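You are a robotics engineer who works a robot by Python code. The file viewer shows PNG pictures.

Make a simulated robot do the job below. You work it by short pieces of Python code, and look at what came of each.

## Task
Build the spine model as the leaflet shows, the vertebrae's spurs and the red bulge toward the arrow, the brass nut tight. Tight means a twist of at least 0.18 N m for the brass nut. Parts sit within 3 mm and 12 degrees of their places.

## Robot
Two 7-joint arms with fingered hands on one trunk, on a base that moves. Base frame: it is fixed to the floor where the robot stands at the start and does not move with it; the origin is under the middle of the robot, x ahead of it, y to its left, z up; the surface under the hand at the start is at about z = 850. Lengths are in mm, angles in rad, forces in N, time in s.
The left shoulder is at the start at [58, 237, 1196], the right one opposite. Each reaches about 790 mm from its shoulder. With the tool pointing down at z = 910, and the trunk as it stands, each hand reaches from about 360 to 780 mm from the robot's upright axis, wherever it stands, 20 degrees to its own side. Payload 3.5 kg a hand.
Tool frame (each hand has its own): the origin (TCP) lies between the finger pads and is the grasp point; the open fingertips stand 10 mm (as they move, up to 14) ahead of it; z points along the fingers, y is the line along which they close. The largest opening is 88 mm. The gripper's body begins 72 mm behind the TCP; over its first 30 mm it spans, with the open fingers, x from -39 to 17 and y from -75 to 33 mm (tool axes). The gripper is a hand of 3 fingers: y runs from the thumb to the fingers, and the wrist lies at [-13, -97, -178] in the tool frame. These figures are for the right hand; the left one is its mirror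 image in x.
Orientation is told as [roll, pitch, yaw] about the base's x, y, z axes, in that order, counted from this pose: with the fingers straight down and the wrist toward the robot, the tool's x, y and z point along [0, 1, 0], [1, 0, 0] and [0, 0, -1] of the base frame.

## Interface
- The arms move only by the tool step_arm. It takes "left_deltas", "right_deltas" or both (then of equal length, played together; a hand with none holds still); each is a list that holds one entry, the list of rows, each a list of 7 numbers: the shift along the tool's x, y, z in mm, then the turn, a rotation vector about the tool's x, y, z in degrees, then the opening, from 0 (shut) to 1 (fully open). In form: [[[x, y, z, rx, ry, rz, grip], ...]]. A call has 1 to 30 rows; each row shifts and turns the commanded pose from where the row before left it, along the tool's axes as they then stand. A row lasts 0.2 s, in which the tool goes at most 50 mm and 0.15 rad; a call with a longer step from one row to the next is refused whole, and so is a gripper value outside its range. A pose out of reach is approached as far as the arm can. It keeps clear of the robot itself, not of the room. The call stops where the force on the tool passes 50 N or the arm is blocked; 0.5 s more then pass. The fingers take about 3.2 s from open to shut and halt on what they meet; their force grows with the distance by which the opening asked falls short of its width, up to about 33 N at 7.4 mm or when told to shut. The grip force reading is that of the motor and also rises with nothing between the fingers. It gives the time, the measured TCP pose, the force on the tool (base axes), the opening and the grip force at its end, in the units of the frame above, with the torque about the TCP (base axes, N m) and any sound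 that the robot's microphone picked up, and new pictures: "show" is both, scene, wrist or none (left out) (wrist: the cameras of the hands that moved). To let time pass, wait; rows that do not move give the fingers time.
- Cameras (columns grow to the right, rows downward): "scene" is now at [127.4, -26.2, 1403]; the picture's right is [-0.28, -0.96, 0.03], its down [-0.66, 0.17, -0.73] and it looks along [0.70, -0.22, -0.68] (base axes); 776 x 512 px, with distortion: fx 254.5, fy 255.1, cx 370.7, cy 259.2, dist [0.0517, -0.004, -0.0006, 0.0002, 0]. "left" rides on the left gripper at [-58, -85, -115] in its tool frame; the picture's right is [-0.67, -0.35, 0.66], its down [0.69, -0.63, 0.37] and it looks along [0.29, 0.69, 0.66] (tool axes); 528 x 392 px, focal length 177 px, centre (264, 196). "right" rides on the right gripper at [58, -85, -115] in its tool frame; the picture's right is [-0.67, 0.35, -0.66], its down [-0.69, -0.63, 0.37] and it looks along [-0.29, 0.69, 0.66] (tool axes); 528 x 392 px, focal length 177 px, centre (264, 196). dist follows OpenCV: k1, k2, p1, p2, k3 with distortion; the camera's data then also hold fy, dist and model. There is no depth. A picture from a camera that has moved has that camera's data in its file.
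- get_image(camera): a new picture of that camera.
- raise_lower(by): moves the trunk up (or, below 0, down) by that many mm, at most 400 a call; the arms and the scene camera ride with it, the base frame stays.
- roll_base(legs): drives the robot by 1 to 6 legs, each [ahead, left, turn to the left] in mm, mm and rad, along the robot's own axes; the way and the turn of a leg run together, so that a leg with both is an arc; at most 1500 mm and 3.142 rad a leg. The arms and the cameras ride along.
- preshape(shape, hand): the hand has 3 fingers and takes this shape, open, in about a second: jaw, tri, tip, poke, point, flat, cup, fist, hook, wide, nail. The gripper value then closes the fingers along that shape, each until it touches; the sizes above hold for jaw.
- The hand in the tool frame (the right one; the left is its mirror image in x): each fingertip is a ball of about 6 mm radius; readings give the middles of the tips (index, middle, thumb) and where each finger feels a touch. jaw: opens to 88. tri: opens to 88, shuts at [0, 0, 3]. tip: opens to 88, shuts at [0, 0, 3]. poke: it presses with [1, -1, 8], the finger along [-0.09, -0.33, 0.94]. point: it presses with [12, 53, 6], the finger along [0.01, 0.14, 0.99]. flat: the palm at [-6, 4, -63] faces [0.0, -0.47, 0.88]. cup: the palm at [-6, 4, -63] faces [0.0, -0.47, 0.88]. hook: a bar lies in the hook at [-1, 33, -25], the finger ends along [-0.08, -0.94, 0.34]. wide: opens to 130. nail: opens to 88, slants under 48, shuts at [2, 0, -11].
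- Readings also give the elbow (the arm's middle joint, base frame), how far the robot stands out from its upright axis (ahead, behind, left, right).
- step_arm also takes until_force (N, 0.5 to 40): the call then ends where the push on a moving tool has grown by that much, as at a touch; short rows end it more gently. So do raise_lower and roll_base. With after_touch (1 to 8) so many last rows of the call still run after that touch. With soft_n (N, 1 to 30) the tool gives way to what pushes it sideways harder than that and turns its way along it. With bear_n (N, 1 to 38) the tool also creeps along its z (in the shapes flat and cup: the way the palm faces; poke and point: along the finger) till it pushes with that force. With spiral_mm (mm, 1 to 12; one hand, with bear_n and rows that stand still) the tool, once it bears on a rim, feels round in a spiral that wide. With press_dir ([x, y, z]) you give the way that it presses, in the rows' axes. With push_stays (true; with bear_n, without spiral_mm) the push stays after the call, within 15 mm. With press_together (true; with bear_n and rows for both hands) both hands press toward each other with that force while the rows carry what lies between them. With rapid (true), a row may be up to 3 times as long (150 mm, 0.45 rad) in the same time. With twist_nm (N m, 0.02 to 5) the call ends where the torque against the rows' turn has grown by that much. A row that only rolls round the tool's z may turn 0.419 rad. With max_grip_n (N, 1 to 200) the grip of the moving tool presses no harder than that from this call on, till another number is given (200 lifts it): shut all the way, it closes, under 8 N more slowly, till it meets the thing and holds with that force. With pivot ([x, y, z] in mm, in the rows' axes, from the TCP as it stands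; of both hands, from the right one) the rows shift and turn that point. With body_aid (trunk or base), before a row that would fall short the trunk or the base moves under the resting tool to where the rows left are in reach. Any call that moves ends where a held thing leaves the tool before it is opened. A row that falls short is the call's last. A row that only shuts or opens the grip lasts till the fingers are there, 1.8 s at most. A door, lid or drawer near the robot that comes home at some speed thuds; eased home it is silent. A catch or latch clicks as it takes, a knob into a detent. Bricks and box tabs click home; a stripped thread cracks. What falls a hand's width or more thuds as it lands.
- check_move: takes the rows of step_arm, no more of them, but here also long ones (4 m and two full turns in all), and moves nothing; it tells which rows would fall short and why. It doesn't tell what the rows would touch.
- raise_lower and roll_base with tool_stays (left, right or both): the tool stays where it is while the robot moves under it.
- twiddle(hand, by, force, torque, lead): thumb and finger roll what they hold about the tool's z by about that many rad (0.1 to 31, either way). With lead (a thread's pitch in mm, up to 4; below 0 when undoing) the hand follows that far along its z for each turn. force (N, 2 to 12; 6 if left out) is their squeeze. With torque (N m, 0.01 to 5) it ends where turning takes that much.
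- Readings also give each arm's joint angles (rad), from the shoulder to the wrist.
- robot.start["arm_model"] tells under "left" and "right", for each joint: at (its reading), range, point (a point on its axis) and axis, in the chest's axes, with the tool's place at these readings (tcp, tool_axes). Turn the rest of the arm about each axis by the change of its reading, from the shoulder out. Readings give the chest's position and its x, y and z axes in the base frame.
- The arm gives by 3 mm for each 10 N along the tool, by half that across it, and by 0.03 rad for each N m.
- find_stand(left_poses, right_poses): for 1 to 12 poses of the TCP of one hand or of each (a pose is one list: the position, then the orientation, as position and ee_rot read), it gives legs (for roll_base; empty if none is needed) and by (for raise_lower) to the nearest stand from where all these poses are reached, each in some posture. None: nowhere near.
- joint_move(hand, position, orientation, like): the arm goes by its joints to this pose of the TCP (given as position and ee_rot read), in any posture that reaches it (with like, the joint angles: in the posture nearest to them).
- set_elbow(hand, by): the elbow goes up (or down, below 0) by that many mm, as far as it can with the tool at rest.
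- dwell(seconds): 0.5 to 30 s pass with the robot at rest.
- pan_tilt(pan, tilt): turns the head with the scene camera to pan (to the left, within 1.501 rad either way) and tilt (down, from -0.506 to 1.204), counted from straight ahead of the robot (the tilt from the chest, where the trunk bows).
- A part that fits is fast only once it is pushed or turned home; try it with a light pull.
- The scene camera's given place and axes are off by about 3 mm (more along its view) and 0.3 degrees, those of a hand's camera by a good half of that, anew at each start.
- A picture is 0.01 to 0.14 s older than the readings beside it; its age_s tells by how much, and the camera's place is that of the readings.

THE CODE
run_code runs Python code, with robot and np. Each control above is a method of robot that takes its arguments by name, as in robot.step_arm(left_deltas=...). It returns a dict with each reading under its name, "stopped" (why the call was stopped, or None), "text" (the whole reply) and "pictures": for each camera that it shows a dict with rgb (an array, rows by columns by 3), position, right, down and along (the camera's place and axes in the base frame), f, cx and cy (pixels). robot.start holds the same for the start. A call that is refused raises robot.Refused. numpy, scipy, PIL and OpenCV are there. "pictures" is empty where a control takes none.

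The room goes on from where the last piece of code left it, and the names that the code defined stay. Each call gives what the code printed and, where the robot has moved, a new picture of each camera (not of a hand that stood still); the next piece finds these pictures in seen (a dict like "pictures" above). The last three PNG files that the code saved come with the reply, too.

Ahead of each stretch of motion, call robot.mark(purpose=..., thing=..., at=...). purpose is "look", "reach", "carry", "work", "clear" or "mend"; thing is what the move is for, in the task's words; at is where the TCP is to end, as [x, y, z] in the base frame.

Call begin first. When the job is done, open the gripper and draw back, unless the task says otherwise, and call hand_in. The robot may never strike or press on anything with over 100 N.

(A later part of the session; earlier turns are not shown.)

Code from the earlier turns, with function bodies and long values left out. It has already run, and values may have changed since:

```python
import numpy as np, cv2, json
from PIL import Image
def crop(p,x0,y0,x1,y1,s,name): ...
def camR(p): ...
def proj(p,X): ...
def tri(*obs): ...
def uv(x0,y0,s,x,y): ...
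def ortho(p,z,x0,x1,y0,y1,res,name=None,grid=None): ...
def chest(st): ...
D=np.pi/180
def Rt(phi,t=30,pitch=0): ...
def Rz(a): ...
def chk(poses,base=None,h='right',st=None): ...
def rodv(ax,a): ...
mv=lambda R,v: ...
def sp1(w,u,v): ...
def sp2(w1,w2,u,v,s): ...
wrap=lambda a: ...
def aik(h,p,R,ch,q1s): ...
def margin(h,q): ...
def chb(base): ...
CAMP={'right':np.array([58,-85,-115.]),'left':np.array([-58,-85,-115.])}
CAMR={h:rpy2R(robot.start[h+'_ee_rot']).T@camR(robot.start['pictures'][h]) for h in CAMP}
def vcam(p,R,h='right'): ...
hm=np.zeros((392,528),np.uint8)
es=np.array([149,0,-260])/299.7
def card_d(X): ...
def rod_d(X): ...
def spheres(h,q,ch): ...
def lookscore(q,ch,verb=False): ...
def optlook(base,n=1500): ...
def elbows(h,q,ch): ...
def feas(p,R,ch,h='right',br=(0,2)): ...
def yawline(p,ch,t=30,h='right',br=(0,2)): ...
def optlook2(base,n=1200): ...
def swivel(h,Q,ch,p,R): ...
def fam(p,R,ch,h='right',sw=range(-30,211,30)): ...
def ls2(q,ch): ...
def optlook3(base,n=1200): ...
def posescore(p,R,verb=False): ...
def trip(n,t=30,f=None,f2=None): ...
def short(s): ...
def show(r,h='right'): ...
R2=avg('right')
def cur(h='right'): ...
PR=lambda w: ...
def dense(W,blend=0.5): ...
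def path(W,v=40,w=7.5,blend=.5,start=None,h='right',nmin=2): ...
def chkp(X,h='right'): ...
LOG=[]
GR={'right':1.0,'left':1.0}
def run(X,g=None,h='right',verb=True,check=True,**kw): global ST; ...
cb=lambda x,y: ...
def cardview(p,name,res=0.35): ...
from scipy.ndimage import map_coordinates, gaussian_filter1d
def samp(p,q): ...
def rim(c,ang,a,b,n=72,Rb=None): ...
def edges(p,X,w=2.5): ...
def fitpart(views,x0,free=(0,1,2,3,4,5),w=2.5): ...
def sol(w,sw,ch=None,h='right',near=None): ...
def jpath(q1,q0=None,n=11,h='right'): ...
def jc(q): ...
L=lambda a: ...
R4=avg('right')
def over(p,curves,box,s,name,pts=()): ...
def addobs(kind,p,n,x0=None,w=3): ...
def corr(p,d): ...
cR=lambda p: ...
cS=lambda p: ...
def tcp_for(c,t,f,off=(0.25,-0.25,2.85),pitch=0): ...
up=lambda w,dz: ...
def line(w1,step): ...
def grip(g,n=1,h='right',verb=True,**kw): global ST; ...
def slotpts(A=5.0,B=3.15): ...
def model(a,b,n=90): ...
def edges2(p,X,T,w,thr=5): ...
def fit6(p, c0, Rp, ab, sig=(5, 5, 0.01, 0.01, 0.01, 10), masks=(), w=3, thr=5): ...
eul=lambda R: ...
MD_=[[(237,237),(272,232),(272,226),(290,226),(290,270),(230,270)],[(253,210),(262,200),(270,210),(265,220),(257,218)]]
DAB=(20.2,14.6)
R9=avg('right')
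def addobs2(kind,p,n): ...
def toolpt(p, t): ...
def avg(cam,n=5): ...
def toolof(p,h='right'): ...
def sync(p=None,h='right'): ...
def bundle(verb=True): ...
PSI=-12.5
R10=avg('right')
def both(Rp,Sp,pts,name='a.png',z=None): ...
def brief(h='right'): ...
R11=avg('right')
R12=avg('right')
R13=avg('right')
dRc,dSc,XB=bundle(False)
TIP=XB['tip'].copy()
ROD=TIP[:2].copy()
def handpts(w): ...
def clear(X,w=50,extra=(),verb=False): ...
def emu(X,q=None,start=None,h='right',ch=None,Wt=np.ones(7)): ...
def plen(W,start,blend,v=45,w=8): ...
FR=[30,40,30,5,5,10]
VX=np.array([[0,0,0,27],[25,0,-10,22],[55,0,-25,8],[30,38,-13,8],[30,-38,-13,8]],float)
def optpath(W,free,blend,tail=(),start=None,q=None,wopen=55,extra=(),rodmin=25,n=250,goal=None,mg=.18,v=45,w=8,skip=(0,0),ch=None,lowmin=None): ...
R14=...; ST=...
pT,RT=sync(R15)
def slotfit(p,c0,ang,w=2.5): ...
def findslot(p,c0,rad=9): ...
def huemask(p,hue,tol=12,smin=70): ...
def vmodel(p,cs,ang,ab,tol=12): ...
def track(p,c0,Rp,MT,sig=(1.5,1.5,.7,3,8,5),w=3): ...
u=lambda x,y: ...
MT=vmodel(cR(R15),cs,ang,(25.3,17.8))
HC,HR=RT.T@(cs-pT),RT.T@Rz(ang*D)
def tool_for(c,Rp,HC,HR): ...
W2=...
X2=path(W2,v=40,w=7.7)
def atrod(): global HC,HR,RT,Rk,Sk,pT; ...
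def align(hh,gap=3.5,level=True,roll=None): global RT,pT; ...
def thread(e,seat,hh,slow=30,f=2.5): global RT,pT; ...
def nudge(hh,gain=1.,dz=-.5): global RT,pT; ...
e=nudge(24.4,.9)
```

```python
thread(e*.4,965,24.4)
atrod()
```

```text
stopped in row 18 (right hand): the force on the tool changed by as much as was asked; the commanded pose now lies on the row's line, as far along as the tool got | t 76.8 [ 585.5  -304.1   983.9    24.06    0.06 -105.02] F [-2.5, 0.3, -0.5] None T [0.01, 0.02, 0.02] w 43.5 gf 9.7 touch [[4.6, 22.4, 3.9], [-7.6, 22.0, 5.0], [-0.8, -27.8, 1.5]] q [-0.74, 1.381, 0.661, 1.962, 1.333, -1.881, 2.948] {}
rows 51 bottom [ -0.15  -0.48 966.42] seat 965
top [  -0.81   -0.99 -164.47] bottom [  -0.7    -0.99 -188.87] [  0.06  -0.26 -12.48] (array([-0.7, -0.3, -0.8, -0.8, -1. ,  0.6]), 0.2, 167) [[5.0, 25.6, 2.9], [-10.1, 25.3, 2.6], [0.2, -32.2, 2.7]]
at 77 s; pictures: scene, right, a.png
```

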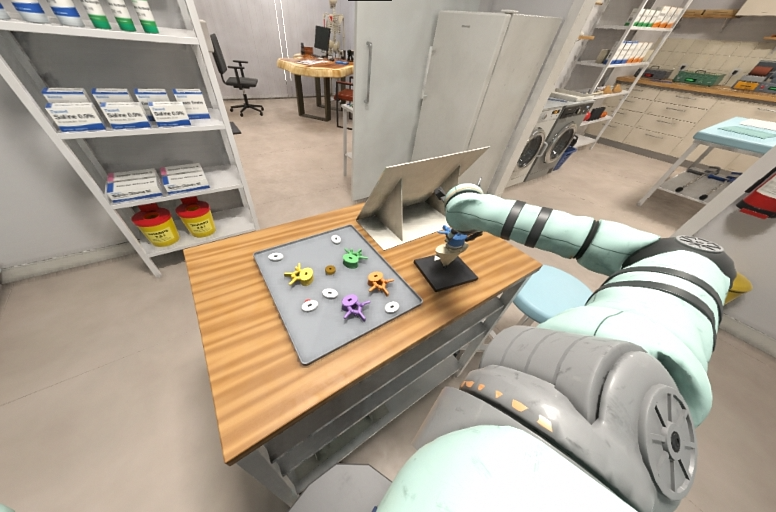

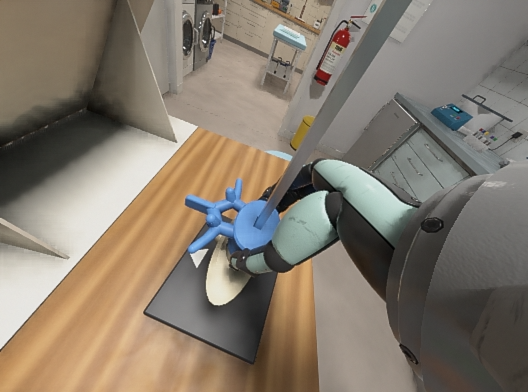

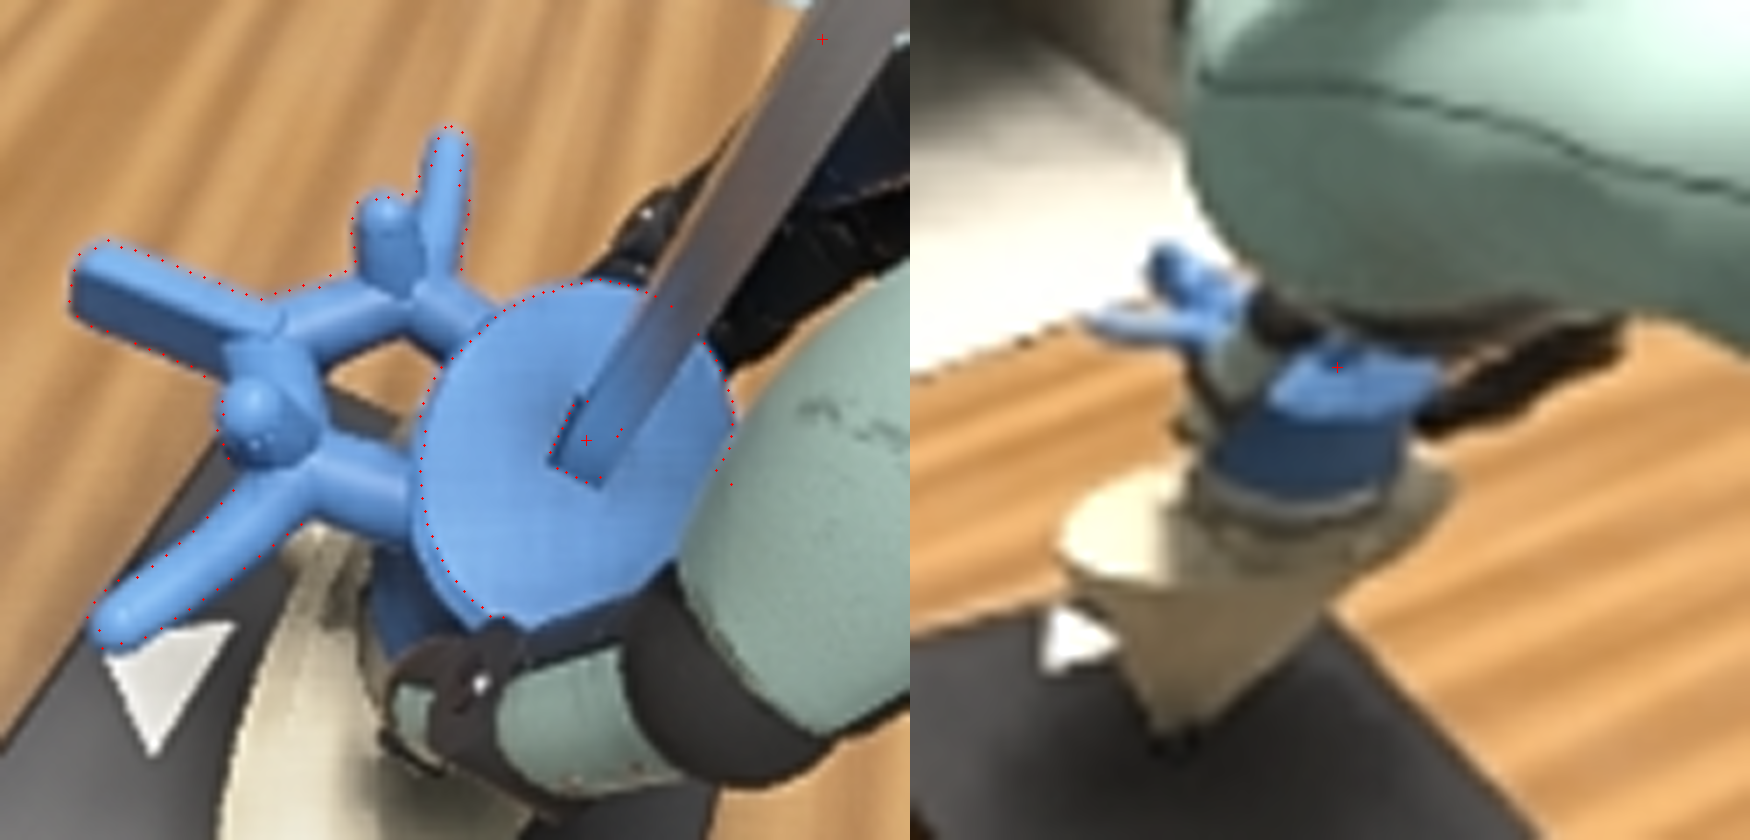

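```python
ims=[ortho(cR(p),z,635,710,68,140,.15,None,10) for p,z in((R14,862.6),(R14,858.6),(R2,858.6))]
Image.fromarray(np.hstack(ims)).save('a.png')
ims=[ortho(cR(p),z,715,795,-40,40,.17,None,10) for p,z in((R4,868),(R2,868),(R13,868),(R9,868))]
Image.fromarray(np.hstack(ims)).save('b.png')
ims=[]
for p in(R4,R2,R13,R12):
    u_,v_=proj(cR(p),[755,2,864])[0].astype(int);ims.append(over(cR(p),[],(u_-17,v_-17,u_+17,v_+17),14,None))
Image.fromarray(np.hstack(ims)).save('c.png')
```

```text
at 77 s; pictures: a.png, b.png, c.png
```

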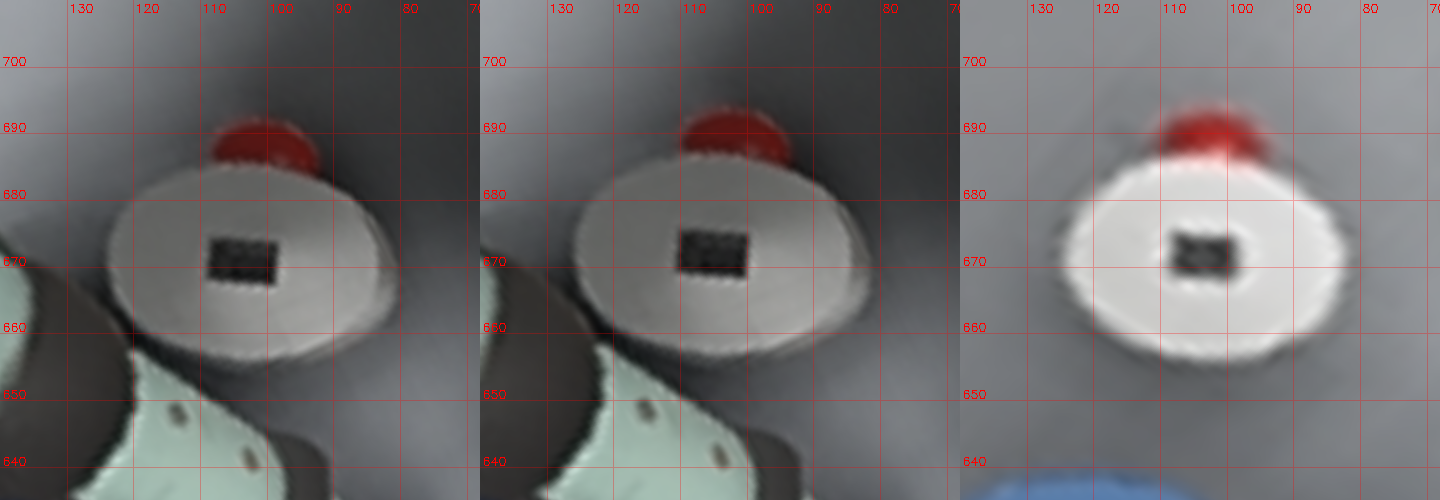

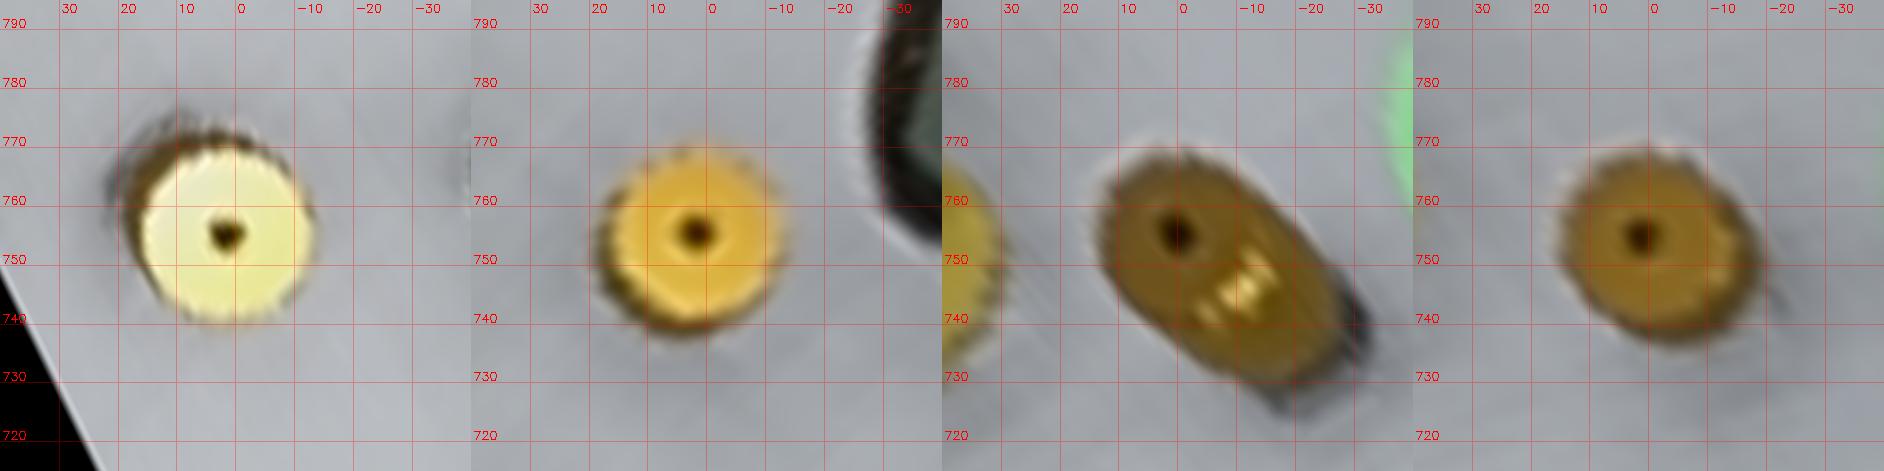

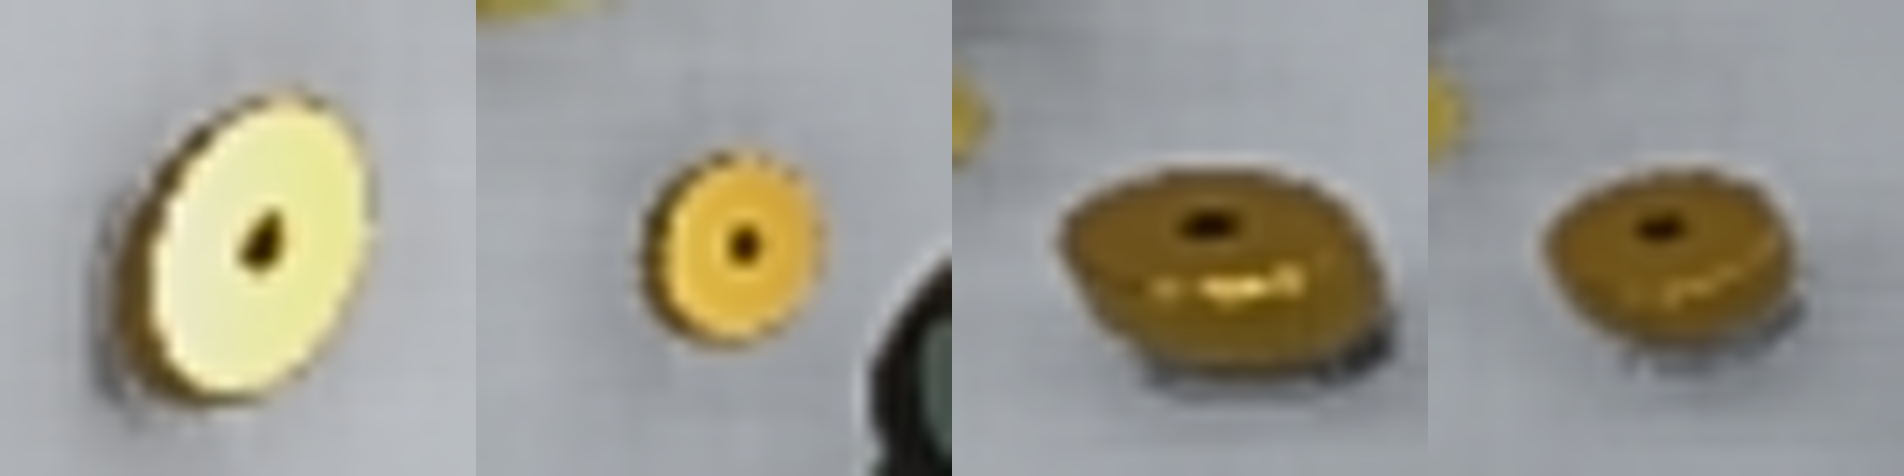

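```python
c0=cur();TD=24
wd=tcp_for([670.7,103.5,860.5],TD,-4,(0,-3.5,3.5),1.2)
W,X,Q=optpath([c0+[-75,16,35,0,0,0],[560,-120,1010,25,0,-70],up(wd,70),up(wd,25)],{0:[8,8,8,1,1,2],1:FR,2:[8,8,8,1,1,3]},.5,tail=[wd],skip=(3,0),lowmin=935,wopen=66,mg=.05)
print(Q[-1]);clear(X,66);print(chkp(X))
wr=np.r_[586,-303,1175,TD,1.2,-12.5]
W2,X2,Q2=optpath([up(wd,90),[650,-100,1150,25,0,-10],up(wr,40),wr],{1:FR,2:[8,8,8,1,1,3]},.5,tail=[up(wr,-z) for z in(30,100,175)],start=wd,q=Q[-1],extra=[[0,0,5,20]],rodmin=15,skip=(0,3),n=60)
print(Q2[-4:])
```

```text
cost 17.2 rows 16 minmargin 0.08 err 0.003
[[ 519. -271. 1013.   20.    3.  -97.]
 [ 618. -146. 1014.   32.    6.  -54.]
 [ 660.   87.  925.   25.    1.  -13.]
 [ 674.  102.  889.   24.    1.   -4.]]
[ 0.2   1.09 -0.37  2.06  0.93 -1.1   1.55]
card 167 rod [17, 31, 36, 30, 26, 32, 47, 70, 104, 142, 175, 198, 222, 245, 261, 263] low [970, 977, 988, 995, 997, 996, 993, 987, 978, 967, 953, 938, 922, 903, 885, 874]
every row is in reach
cost 13.3 rows 15 minmargin 0.33 err 0.004
[[ 674.  102.  954.   24.    1.   -4.]
 [ 707. -104. 1126.   19.   -9.  -15.]
 [ 614. -279. 1165.   24.    2.  -12.]
 [ 586. -303. 1175.   24.    1.  -12.]]
[[-0.51  1.37  1.29  1.34  2.31 -1.95  0.77]
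 [-0.48  1.3   1.24  1.39  2.25 -1.9   0.73]
 [-0.41  1.15  1.13  1.47  2.12 -1.81  0.63]
 [-0.34  1.    1.03  1.48  1.98 -1.73  0.51]]
at 77 s; pictures: scene
```

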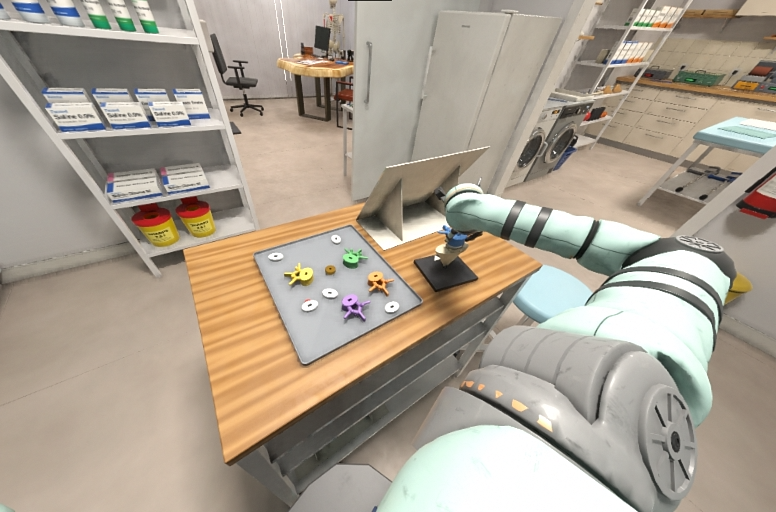

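```python
W[0][:3]=[512,-280,1018]
robot.mark(purpose='clear',thing='blue vertebra',at=L(cur()[:3]))
grip(.78,verb=False);brief();sync()
X=path(W,v=40,w=7.5);clear(X,66)
robot.mark(purpose='reach',thing='disc with the red bulge',at=L(wd[:3]))
def predisc(n,ang):
    global ST,Rk,Sk,pT,RT
    ST=robot.preshape(shape='tip',hand='right');GR['right']=1.
    Rk=avg('right');Sk=avg('scene');pT,RT=sync(Rk)
    over(cR(Rk),[rim(XB[n],ang,*DAB)],(170,170,330,330),6,'a.png',[XB[n]]);crop(Sk,410,170,500,290,7,'b.png')
    print('scene',fitpart([cS(Sk)],list(XB[n])+[ang,*DAB],(0,1,3)))
if run(X,verb=False):brief();predisc('dR',-4)
```

```text
None | t 78.0 [ 586.   -304.3   983.7    24.06    0.06 -105.02] F [0.3, 0.3, -0.1] [-0.69, 0.15, 0.26] T [-0.01, -0.01, -0.02] w 70.5 gf 0.0 touch None q [-0.74, 1.381, 0.661, 1.962, 1.333, -1.881, 2.948] {}
card 167 rod [16, 29, 40, 34, 26, 26, 38, 57, 86, 122, 157, 183, 204, 226, 247, 261, 263] low [970, 977, 988, 998, 1000, 999, 996, 991, 983, 973, 962, 949, 935, 920, 902, 884, 874]
None | t 82.4 [675.1  103.7  888.8   23.84   1.2   -3.84] F [-0.8, 0.2, -0.1] None T [0.01, -0.04, 0.0] w 70.4 gf 0.1 touch None q [0.182, 1.075, -0.283, 2.103, 1.012, -1.19, 1.531] {}
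scene (array([670.4 , 105.08, 862.63,   5.82,  20.2 ,  14.6 ]), np.float64(0.18797473930488512))
at 83 s; pictures: scene, right, a.png, b.png
```

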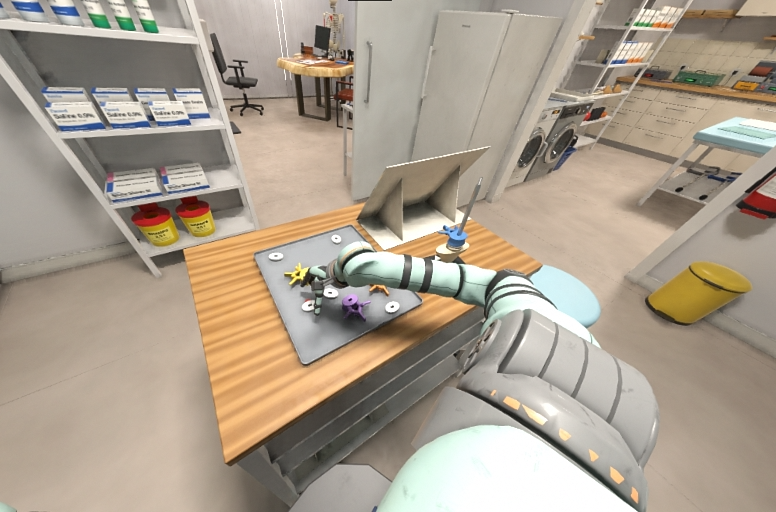

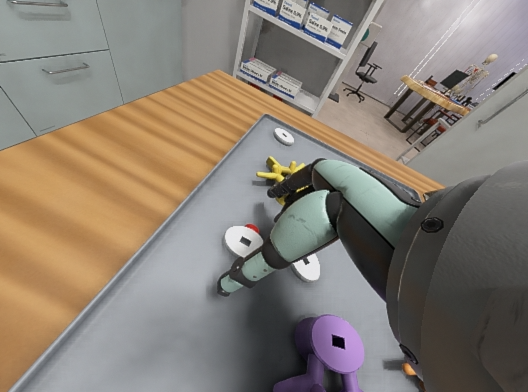

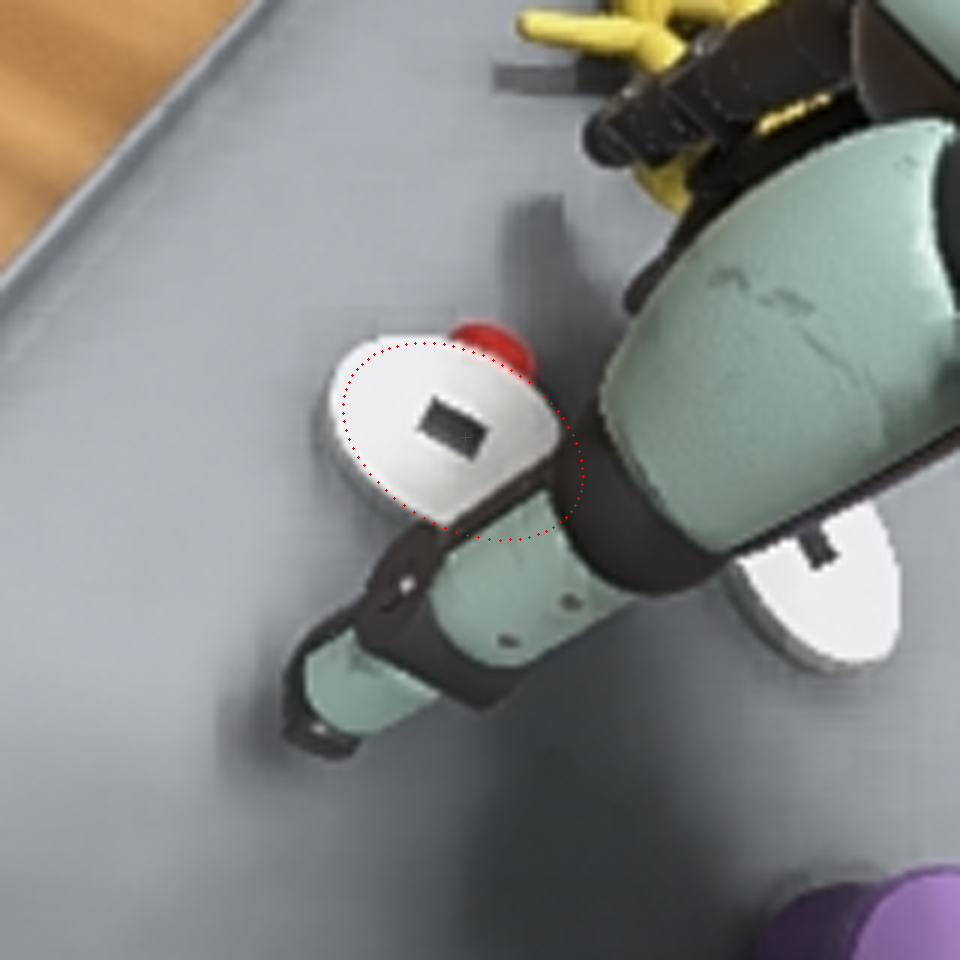

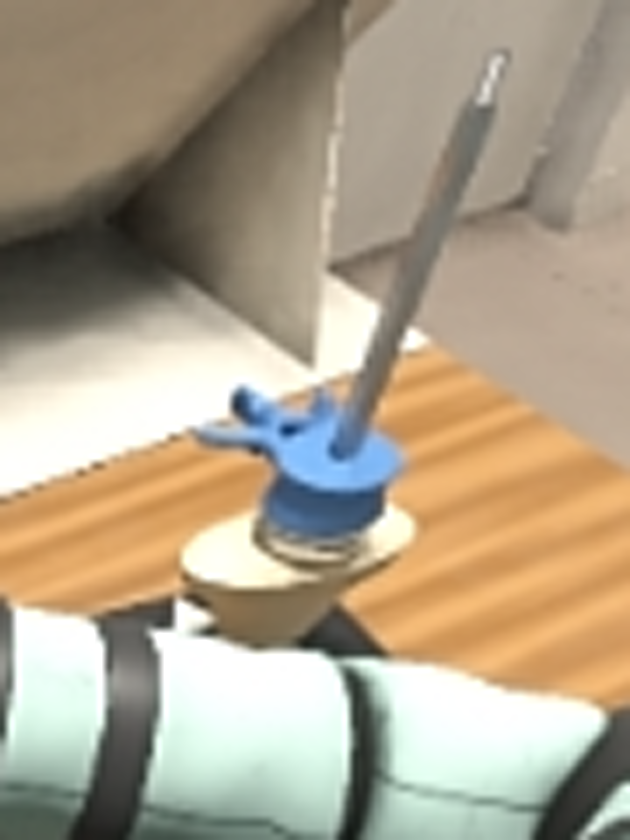

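```python
MO=[[(240,256),(262,245),(268,235),(300,235),(300,300),(215,300)]]
def finddisc(n,ang,rad=9):
    cs=findslot(cR(Rk),XB[n],rad);cs,a1,_=slotfit(cR(Rk),cs,ang)
    c_,R_,e,U=fit6(cR(Rk),cs,Rz(a1*D),DAB,masks=MO,w=2);print(cs,a1,c_,eul(R_),e);return c_,eul(R_)[2]
def pickdisc(c_,ang,yoff=-1.,g=.5,t=TD):
    global Rk,pT,RT,HC,HR
    w=tcp_for([*c_[:2],860.5],t,ang,(0.3,yoff,3.5),1.2)
    c0=cur();d=w-c0;X=[c0+d*np.array([s,s,z,s,s,s]) for s,z in((.25,.08),(.55,.2),(.85,.35),(1,.5),(1,.63),(1,.74),(1,.82))]
    z0=X[-1][2]-w[2];X+=[up(w,z) for z in np.arange(z0-1.3,-4,-1.2)]
    run(np.array(X),g=g,until_force=2.2,verb=False);brief()
    Rk=avg('right',3);pT,RT=sync(Rk);c2=findslot(cR(Rk),c_);o=RT.T@(np.r_[c2[:2],860.5]-pT);print('disc in tool',o,ST['right_fingertips'])
    if abs(o[0]-.3)>2.5 or abs(o[1]-yoff)>3 or pT[2]>866:print('OFF');return
    grip(0,2,max_grip_n=7,verb=False);brief();print(ST['right_fingertips'])
    Rk=avg('right');pT,RT=sync(Rk);cs,a1,_=slotfit(cR(Rk),findslot(cR(Rk),c_),ang)
    c2,R_,e,U=fit6(cR(Rk),cs,Rz(a1*D),DAB,masks=MD_,w=2);HC,HR=RT.T@(c2-pT),RT.T@R_;print(cs,a1,c2,eul(R_),e,'HC',HC)
    over(cR(Rk),[U],(205,175,305,275),8,'a.png')
c_,ang=finddisc('dR',-4)
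print('purple now',slotfit(cR(Rk),findslot(cR(Rk),XB['purple'],14),184.6))
pickdisc(c_,ang,yoff=-3.5,g=.6)
```

```text
[670.68 105.65 862.63] -4.397366197140732 [670.75 105.78 862.63] [ 0.   -0.   -3.68] (0.1, 83)
purple now (array([622.35,  17.37, 878.74]), np.float64(185.62456667194456), array([0.01, 0.08]))
stopped in row 13 (right hand): the force on the tool changed by as much as was asked; the commanded pose now lies on the row's line, as far along as the tool got | t 86.4 [673.   101.5  864.8   23.84   1.15  -3.84] F [-0.2, -0.5, -0.2] None T [-0.01, -0.01, 0.0] w 54.9 gf 0.0 touch None q [0.157, 1.033, -0.307, 2.065, 0.944, -1.14, 1.496] {}
disc in tool [-0.23 -3.76  3.29] [[-0.3, 32.2, 4.3], [-7.0, -2.4, -39.9], [-0.1, -33.0, 2.2]]
None | t 88.2 [672.6  102.9  865.3   23.84   1.15  -3.84] F [-0.8, -0.2, 1.8] [0.21, 0.11, 0.65] T [0.01, 0.03, -0.03] w 29.7 gf 7.1 touch [[-1.0, 18.6, 5.7], None, [0.4, -19.3, 3.5]] q [0.157, 1.035, -0.305, 2.065, 0.946, -1.14, 1.496] {}
[[-0.3, 20.7, 4.1], [-7.4, -3.0, -45.7], [1.1, -23.9, 2.7]]
[668.6  103.41 862.63] -6.652098323617068 [668.47 103.46 862.63] [ 0.    0.   -7.44] (0.12, 72) HC [ 0.91 -5.17  2.07]
at 88 s; pictures: scene, right, a.png
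```

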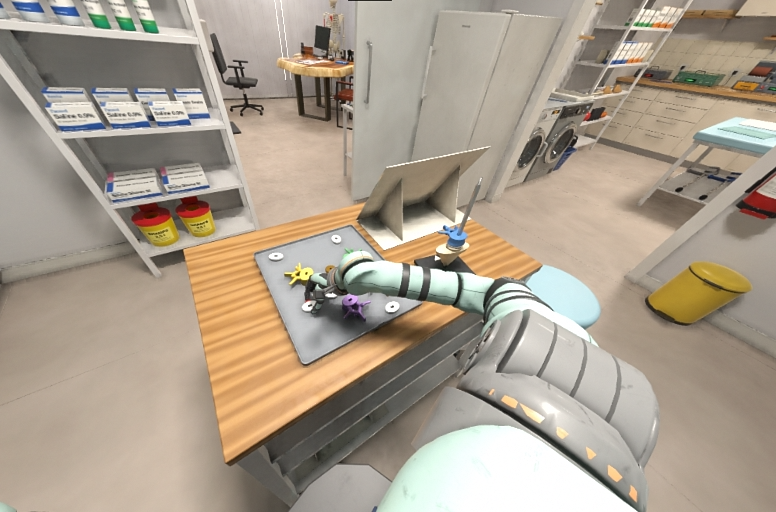

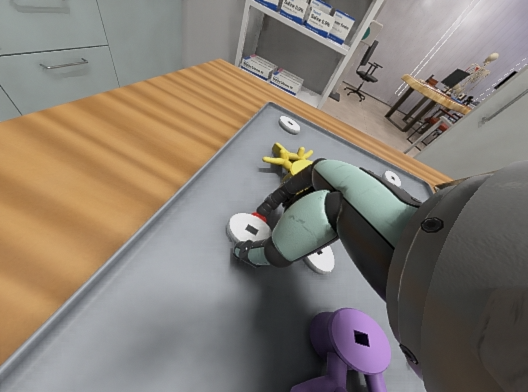

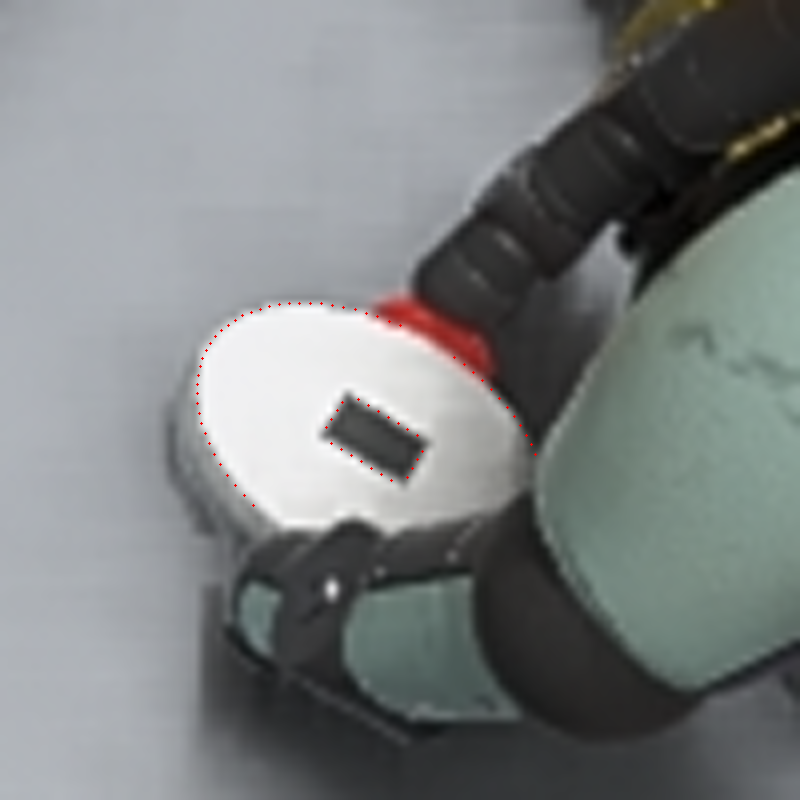

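```python
hmd=cv2.dilate(hm,np.ones((15,15),np.uint8));cv2.circle(hmd,(250,228),45,1,-1);cv2.circle(hmd,(215,215),48,1,-1)
def hp(p,s):
    g=np.log(p['rgbf'].mean(2).astype(np.float32)+25);return cv2.GaussianBlur(g,(0,0),s)-cv2.GaussianBlur(g,(0,0),s*2.5)
def keypts(K):
    vv,uu=np.mgrid[8:384,8:520];uu=uu.ravel();vv=vv.ravel();d=np.c_[(uu-264)/177.1,(vv-196)/177.1,np.ones(len(uu))]@camR(K).T;d/=np.linalg.norm(d,axis=1)[:,None];o=K['position']
    dz=np.minimum(d[:,2],-1e-6);t=np.minimum(-o[2]/dz,2300.);wt=np.full(len(t),.35)
    Y=o+d*((500-o[2])/dz)[:,None];Y0=o+d*(-o[2]/dz)[:,None]
    for Z in(Y,Y0):wt[(Z[:,0]>-150)&(Z[:,0]<1080)&(Z[:,1]>-1200)&(Z[:,1]<600)]=0
    tt=(851.5-o[2])/dz;Y=o+d*tt[:,None];m=(Y[:,0]>443+.02*Y[:,1])&(Y[:,0]<1062)&(Y[:,1]>-625)&(Y[:,1]<350);t[m]=tt[m];wt[m]=1
    wt[(Y[:,0]>540)&(Y[:,0]<915)&(Y[:,1]>-140)&(Y[:,1]<160)]=0
    tt=(861-o[2])/dz;Y=(o+d*tt[:,None]-[*ROD,0])@Rz(PSI*D);m=(abs(Y[:,0])<72)&(abs(Y[:,1])<82);t[m]=tt[m]
    n=np.cross(es,[-.025,-1,0]);c0=np.array([800,-199,1113.]);tt=((c0-o)@n)/(d@n);Y=o+d*tt[:,None]-c0;m=(tt>0)&(Y@es>-6)&(Y@es<300)&(Y[:,1]<6)&(Y[:,1]>-400);t[m]=tt[m];wt[m]=np.where(((Y@es<25)|(Y[:,1]>-20))[m],1,0)
    Y=o+d*t[:,None];wt[(Y[:,2]<855)&(Y[:,2]>840)&(Y[:,0]>775)&(Y[:,1]<-225)]=0
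    for z in np.arange(880,1160,15):
        r=np.array([*ROD,z])-o;wt[np.linalg.norm(np.cross(d,r),axis=1)<(62 if 925<z<960 else 25)]=0
    wt[hmd[vv,uu]>0]=0;g=hp(K,1);gm=np.hypot(*np.gradient(g))[vv,uu];k=(wt>0)&(gm>.004)
    return (o+d*t[:,None])[k],uu[k],vv[k],wt[k]
def localize(p,K,excl=(),verb=True):
    X,uu,vv,wt=keypts(K);x=np.zeros(6)
    for c_,r_ in excl:
        for o in(p['position'],K['position']):
            d=X-o;d/=np.linalg.norm(d,axis=1)[:,None];wt=wt*(np.linalg.norm(np.cross(d,np.array(c_)-o),axis=1)>r_)
    for s in(2,1.):
        A=hp(K,s)[vv,uu];B=hp(p,s);gy,gx=np.gradient(B)
        for it in range(8):
            q=proj(corr(p,x),X);okk=(q[:,0]>8)&(q[:,0]<519)&(q[:,1]>8)&(q[:,1]<383);qi=np.clip(q,0,[527,391]).astype(int);okk&=hmd[qi[:,1],qi[:,0]]==0
            f=lambda I:map_coordinates(I,[q[:,1],q[:,0]],order=1,mode='nearest');G=np.c_[f(gx),f(gy)];r=f(B)-A
            J=np.stack([((proj(corr(p,x+1e-2*np.eye(6)[j]),X)-q)*G).sum(1)/1e-2 for j in range(6)],1)
            sg=.004+.35*np.linalg.norm(G,axis=1);w=okk*wt**2/sg**2/(1+(r/sg)**2)
            Hh=J.T@(J*w[:,None])/15+np.diag(1/np.array([2,2,2,.3,.3,.3])**2);x=x-np.linalg.solve(Hh,J.T@(w*r)/15+x/np.array([2,2,2,.3,.3,.3])**2)
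    pc=corr(p,x);tc=np.array([-10.,25,150]);sh=(pc['position']+camR(pc)@tc)-(p['position']+camR(p)@tc)
    if verb:print('loc',x,'sd',np.sqrt(np.diag(np.linalg.inv(Hh)))[:3],'shift at TCP',sh,'n',int((okk*wt>0).sum()))
    return pc,sh
KD=cR(R11);obs=[(KD,*uv(210,185,10,418,387))]
for p,u_ in((R10,None),(R9,uv(236,296,24,588,360)),(R12,uv(200,80,5,428,263)),(R13,None)):
    pc,sh=localize(cR(p),KD)
    if u_:obs.append((pc,*u_))
print(tri(*obs),TIP,tri(*[(cR(p),*o[1:]) for p,o in zip((R11,R9,R12),obs)]))
```

```text
loc [-0.12 -0.97  1.75  0.05 -0.09 -0.11] sd [0.17 0.15 0.12] shift at TCP [ 1.94  0.46 -0.62] n 58363
loc [-0.22  0.63  0.71  0.21 -0.09  0.02] sd [0.22 0.21 0.17] shift at TCP [ 0.42  0.36 -0.73] n 49353
loc [ 0.23 -1.39 -0.27 -0.03  0.21 -0.05] sd [0.18 0.19 0.13] shift at TCP [ 0.88 -0.38  1.23] n 47216
loc [-0.39 -0.77 -0.21  0.04  0.07  0.03] sd [0.18 0.19 0.16] shift at TCP [0.47 0.46 0.66] n 36580
(array([ 585.57, -302.68, 1155.86]), [0.1, 0.0, 0.1]) [ 585.73 -302.93 1154.47] (array([ 585.79, -302.96, 1154.54]), [0.6, 0.6, 0.5])
at 88 s; pictures: none, as the robot has not moved
```

```python
TIP=np.array([585.57,-302.68,1155.86]);ROD=TIP[:2].copy()
CO=lambda:CAMP['right']+CAMR['right']@dRc[:3]
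def slide(HC,y):
    d=HC-CO();return CO()+d*(y-CO()[1])/d[1]
HC=slide(HC,-4.3);print(HC)
def disc_tool(z):
    R=Rt(PSI,TD,1.2);f=PSI+wrap((PSI-eul(R@HR)[2])*D*2)/2/D;return tcp_for([*TIP[:2],z],TD,f,HC,1.2)
def carrydisc(thing,seat,mid):
    c0=cur();wr=disc_tool(TIP[2]+8.2+9)
    W2,X2,Q2=optpath([up(c0,90),mid,wr+[8,10,42,0,0,0],wr],{1:[30,40,30,2,2,10]},.5,tail=[up(wr,-z) for z in(30,(wr[2]-seat)/2,wr[2]-seat-10)],extra=[[0,0,5,20]],rodmin=15,skip=(0,4),n=120,lowmin=935,v=36)
    print(Q2[-4:]);clear(X2,30)
    robot.mark(purpose='carry',thing=thing,at=[585,-305,seat+10])
    if run(X2,verb=False):brief();return True
def atrod_d(yoff=None):
    global Rk,Sk,pT,RT,HC,HR,Rl
    Rk=avg('right');Sk=avg('scene');pT,RT=sync(Rk);Rl,sh=localize(cR(Rk),KD);RT=camR(Rl)@camR(cR(Rk)).T@RT;pT=Rl['position']-RT@CO()
    cs,a1,_=slotfit(Rl,findslot(Rl,pT+RT@HC,7),eul(RT@HR)[2]);print('slot',RT.T@(cs-pT),a1)
    c_,R_,e,U=fit6(Rl,cs,RT@HR,DAB,sig=(.15,.15,.1,6,2,3),masks=MD_,w=2,thr=12)
    HC,HR=RT.T@(c_-pT),RT.T@R_
    print('top',c_-TIP,'bottom',c_+R_@[0,0,-8.2]-TIP,eul(R_),e,'HC',HC,ST['right_fingertips']);u,v=proj(cS(Sk),c_)[0].astype(int)
    Image.fromarray(np.hstack([over(Rl,[U],(205,185,295,285),8,None,[c_,TIP,TIP-[0,0,100]]),over(cS(Sk),[],(u-30,v-25,u+30,v+25),16,None,[c_,TIP,TIP-[0,0,14]])])).save('a.png')
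if carrydisc('disc with the red bulge',990,[690,-100,1130,24,0,-12]):atrod_d()
```

```text
[ 0.32 -4.3   3.31]
cost 13.2 rows 19 minmargin 0.35 err 0.004
[[ 674.  101.  954.   24.    1.   -4.]
 [ 704.  -62. 1049.   23.    1.   -8.]
 [ 598. -295. 1218.   24.    1.   -9.]
 [ 590. -305. 1176.   24.    1.   -9.]]
[[-0.47  1.4   1.27  1.27  2.35 -2.    0.71]
 [-0.45  1.33  1.22  1.32  2.3  -1.95  0.67]
 [-0.38  1.19  1.12  1.39  2.18 -1.86  0.58]
 [-0.3   1.02  1.02  1.41  2.03 -1.78  0.44]]
card 89 rod [263, 263, 257, 238, 213, 185, 158, 132, 109, 91, 79, 69, 61, 59, 60, 40, 29, 15, 8] low [854, 870, 896, 928, 954, 975, 994, 1012, 1030, 1049, 1069, 1088, 1107, 1126, 1145, 1163, 1178, 1173, 1162]
stopped in row 3 (right hand): the held thing left the tool; the commanded pose is now the measured one | t 89.3 [673.9   96.4  925.8   23.95   1.2   -4.07] F [0.1, -0.4, 0.3] None T [0.02, 0.0, 0.02] w 8.6 gf 0.1 touch None q [0.201, 1.161, -0.229, 2.164, 1.124, -1.25, 1.581] {}
loc [-0.19 -2.32 -1.24 -0.11 -0.04  0.06] sd [0.41 0.28 0.5 ] shift at TCP [0.41 1.22 2.08] n 29022
slot [-2.3  -3.57  2.12] 7.027180873065615
top [  84.16  399.7  -229.85] bottom [  84.42  400.47 -238.01] [ 5.59 -1.05 -8.27] (0.12, 11) HC [-2.23 -3.41  2.09] [[0.3, 11.4, 4.7], [-7.5, -3.5, -40.0], [-0.4, -11.7, 3.7]]
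at 89 s; pictures: scene, right, a.png
```

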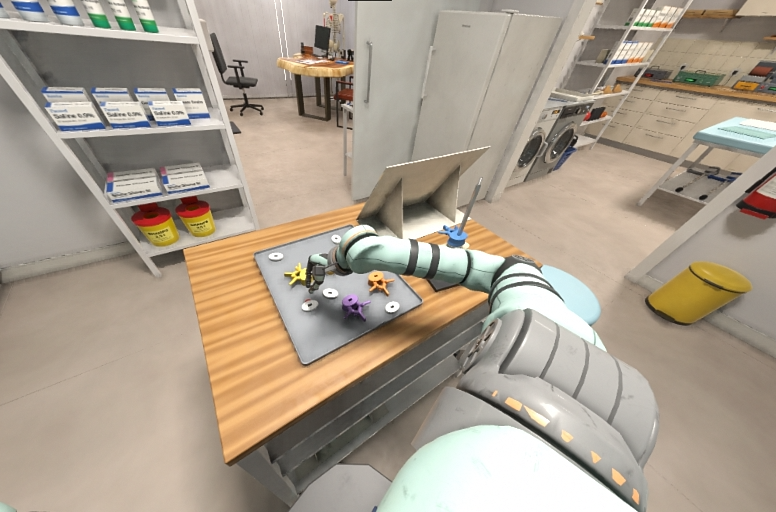

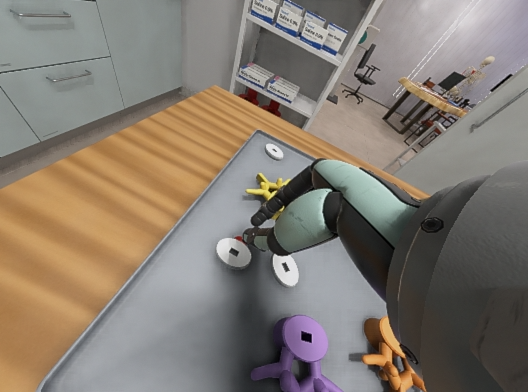

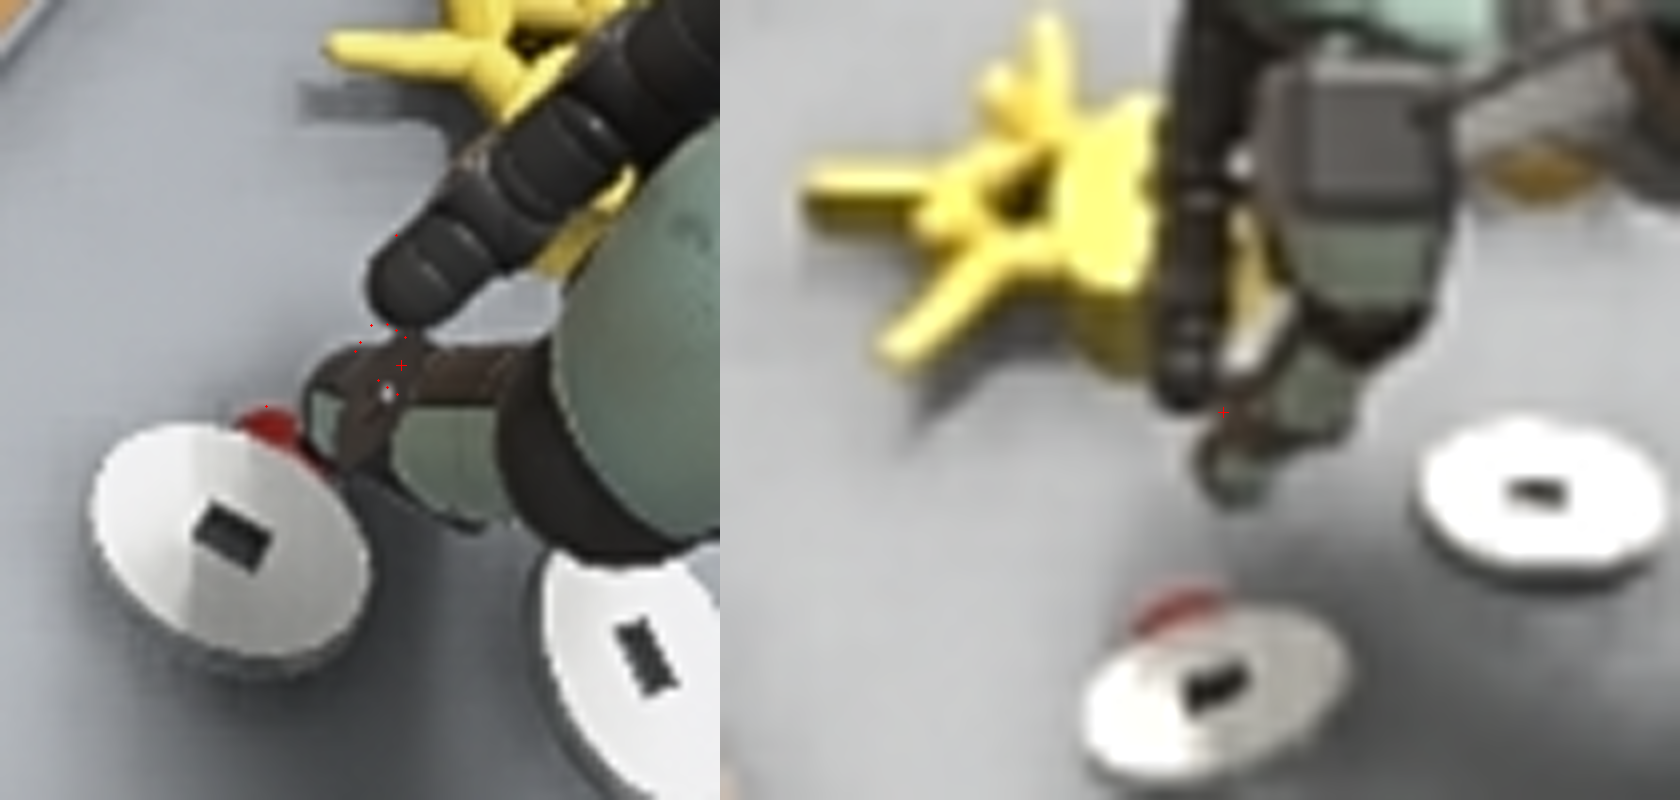

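```python
XB['dR']=np.array([669.5,104,862.6]);MO0=MO;MO=[[(240,232),(262,228),(300,235),(300,300),(262,300),(252,250)]];c_,ang=finddisc('dR',-7);MO=MO0
for dphi in(-90,-75,-60):
    wd=tcp_for([*c_[:2],860.5],TD,ang+dphi,(0.3,-1,3.5),1.2)
    X=path([up(wd,25)],v=25);Q,E=emu(np.vstack([X,wd]));print(dphi,len(X),Q[-1],E.max(),short(chkp(np.vstack([X,wd]))));fam(*PR(wd),chest(ST),sw=range(-20,81,20))
    wr=np.r_[586,-303,1175,TD,1.2,-12.5+dphi]
    W2,X2,Q2=optpath([up(wd,90),[650,-100,1150,25,0,-10+dphi],up(wr,40),wr],{1:FR},.5,tail=[up(wr,-z) for z in(30,100,175)],start=wd,q=Q[-1],extra=[[0,0,5,20]],rodmin=15,skip=(0,3),n=60,mg=.08)
    print(Q2[-4:])
```

```text
[670.43 103.14 862.6 ] -5.094702560561577 [670.47 103.15 862.6 ] [ 0.   -0.   -4.61] (0.17, 112)
-90 15 [ 0.35  0.02 -0.1   1.88  0.34 -2.66  2.98] 0.010510116324002857 ok
  -20  0.37 -0.31  0.18  1.87 -0.34 -2.12  2.38 m 0.09  |  0.37 -0.31  0.18  1.87  1.34  2.12 -2.22 m 0.09  | 
    0  0.36  0.00 -0.08  1.87  0.28 -2.60  2.92 m 0.08  |  0.36  0.00 -0.08  1.87  1.29  2.60 -2.35 m 0.26  | 
   80  0.93  0.91 -1.15  1.90  1.89 -2.75 -1.96 m 0.11  |  0.93  0.91 -1.15  1.90  2.64  2.75 -1.21 m 0.11  | 
cost 39.1 rows 16 minmargin 0.02 err 0.008
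[[ 669.  102.  954.   24.    1.  -95.]
 [ 559.  -79. 1150.   20.    7.  -91.]
 [ 586. -303. 1215.   24.    1. -102.]
 [ 586. -303. 1175.   24.    1. -102.]]
[[ 1.05  0.68  1.12  1.93  0.09 -2.53  1.36]
 [ 0.97  0.62  1.15  1.97  0.11 -2.49  1.36]
 [ 0.79  0.48  1.22  2.03  0.15 -2.35  1.38]
 [ 0.6   0.34  1.24  2.04  0.18 -2.16  1.42]]
-75 13 [ 0.31  0.28 -0.26  2.    0.64 -2.63  2.98] 0.03811620216108271 ok
  -20  0.28 -0.30  0.16  1.98 -0.31 -1.92  2.03 m 0.10  |  0.28 -0.30  0.16  1.98  1.59  1.92 -2.35 m 0.10  | 
    0  0.27 -0.00 -0.06  1.98  0.12 -2.28  2.45 m 0.40  |  0.27 -0.00 -0.06  1.98  1.61  2.28 -2.34 m 0.40  | 
   20  0.30  0.24 -0.23  1.99  0.54 -2.56  2.88 m 0.12  |  0.30  0.24 -0.23  1.99  1.63  2.56 -2.32 m 0.31  | 
   40  0.38  0.50 -0.43  1.99  1.07 -2.82 -2.88 m 0.04  |  0.38  0.50 -0.43  1.99  1.70  2.82 -2.25 m 0.04  | 
   60  0.60  0.82 -0.77  2.00  1.47 -2.78 -2.47 m 0.08  |  0.60  0.82 -0.77  2.00  2.18  2.78 -1.76 m 0.09  | 
   80  0.86  0.98 -1.13  2.01  1.51 -2.49 -2.41 m 0.38  |  0.78  0.95 -1.02  2.01  2.57  2.57 -1.36 m 0.29  | 
cost 40.7 rows 16 minmargin 0.02 err 0.005
[[ 669.  102.  954.   24.    1.  -80.]
 [ 594.  -86. 1156.   27.    2.  -73.]
 [ 586. -303. 1215.   24.    1.  -88.]
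 [ 586. -303. 1175.   24.    1.  -88.]]
[[ 1.08  0.71  1.2   1.94  0.3  -2.62  1.18]
 [ 1.    0.65  1.24  1.98  0.33 -2.57  1.17]
 [ 0.81  0.51  1.32  2.05  0.38 -2.41  1.17]
 [ 0.6   0.37  1.34  2.05  0.4  -2.18  1.18]]
-60 11 [ 0.3   0.58 -0.4   2.09  0.79 -2.4   2.89] 0.0029653466962989805 ok
  -20  0.22 -0.28  0.18  2.07 -0.18 -1.78  1.71 m 0.12  |  0.22 -0.28  0.18  2.07  1.86  1.78 -2.54 m 0.12  | 
    0  0.19  0.03 -0.03  2.07  0.14 -2.05  2.10 m 0.43  |  0.19  0.03 -0.03  2.07  1.90  2.05 -2.42 m 0.43  | 
   20  0.22  0.28 -0.18  2.07  0.43 -2.24  2.45 m 0.44  |  0.22  0.28 -0.18  2.07  1.97  2.24 -2.29 m 0.44  | 
   40  0.29  0.55 -0.38  2.08  0.75 -2.37  2.84 m 0.17  |  0.29  0.55 -0.38  2.08  2.11  2.37 -2.08 m 0.43  | 
   60  0.49  0.88 -0.70  2.09  1.06 -2.36 -3.05 m-0.04  |  0.42  0.80 -0.61  2.09  2.35  2.38 -1.79 m 0.43  | 
   80  0.76  1.06 -1.07  2.10  1.19 -2.20 -2.84 m 0.16  |  0.66  1.01 -0.94  2.10  2.67  2.26 -1.39 m 0.19  | 
cost 15.9 rows 17 minmargin 0.10 err 0.004
[[ 669.  101.  954.   24.    1.  -65.]
 [ 755. -177. 1102.   31.  -25.  -50.]
 [ 586. -303. 1215.   24.    1.  -72.]
 [ 586. -303. 1175.   24.    1.  -72.]]
[[-0.35  1.26  1.23  1.87  1.77 -2.33  2.12]
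 [-0.32  1.17  1.18  1.91  1.68 -2.28  2.08]
 [-0.27  0.97  1.07  1.98  1.46 -2.16  1.95]
 [-0.24  0.78  0.98  2.    1.2  -1.96  1.77]]
at 89 s; pictures: scene
```

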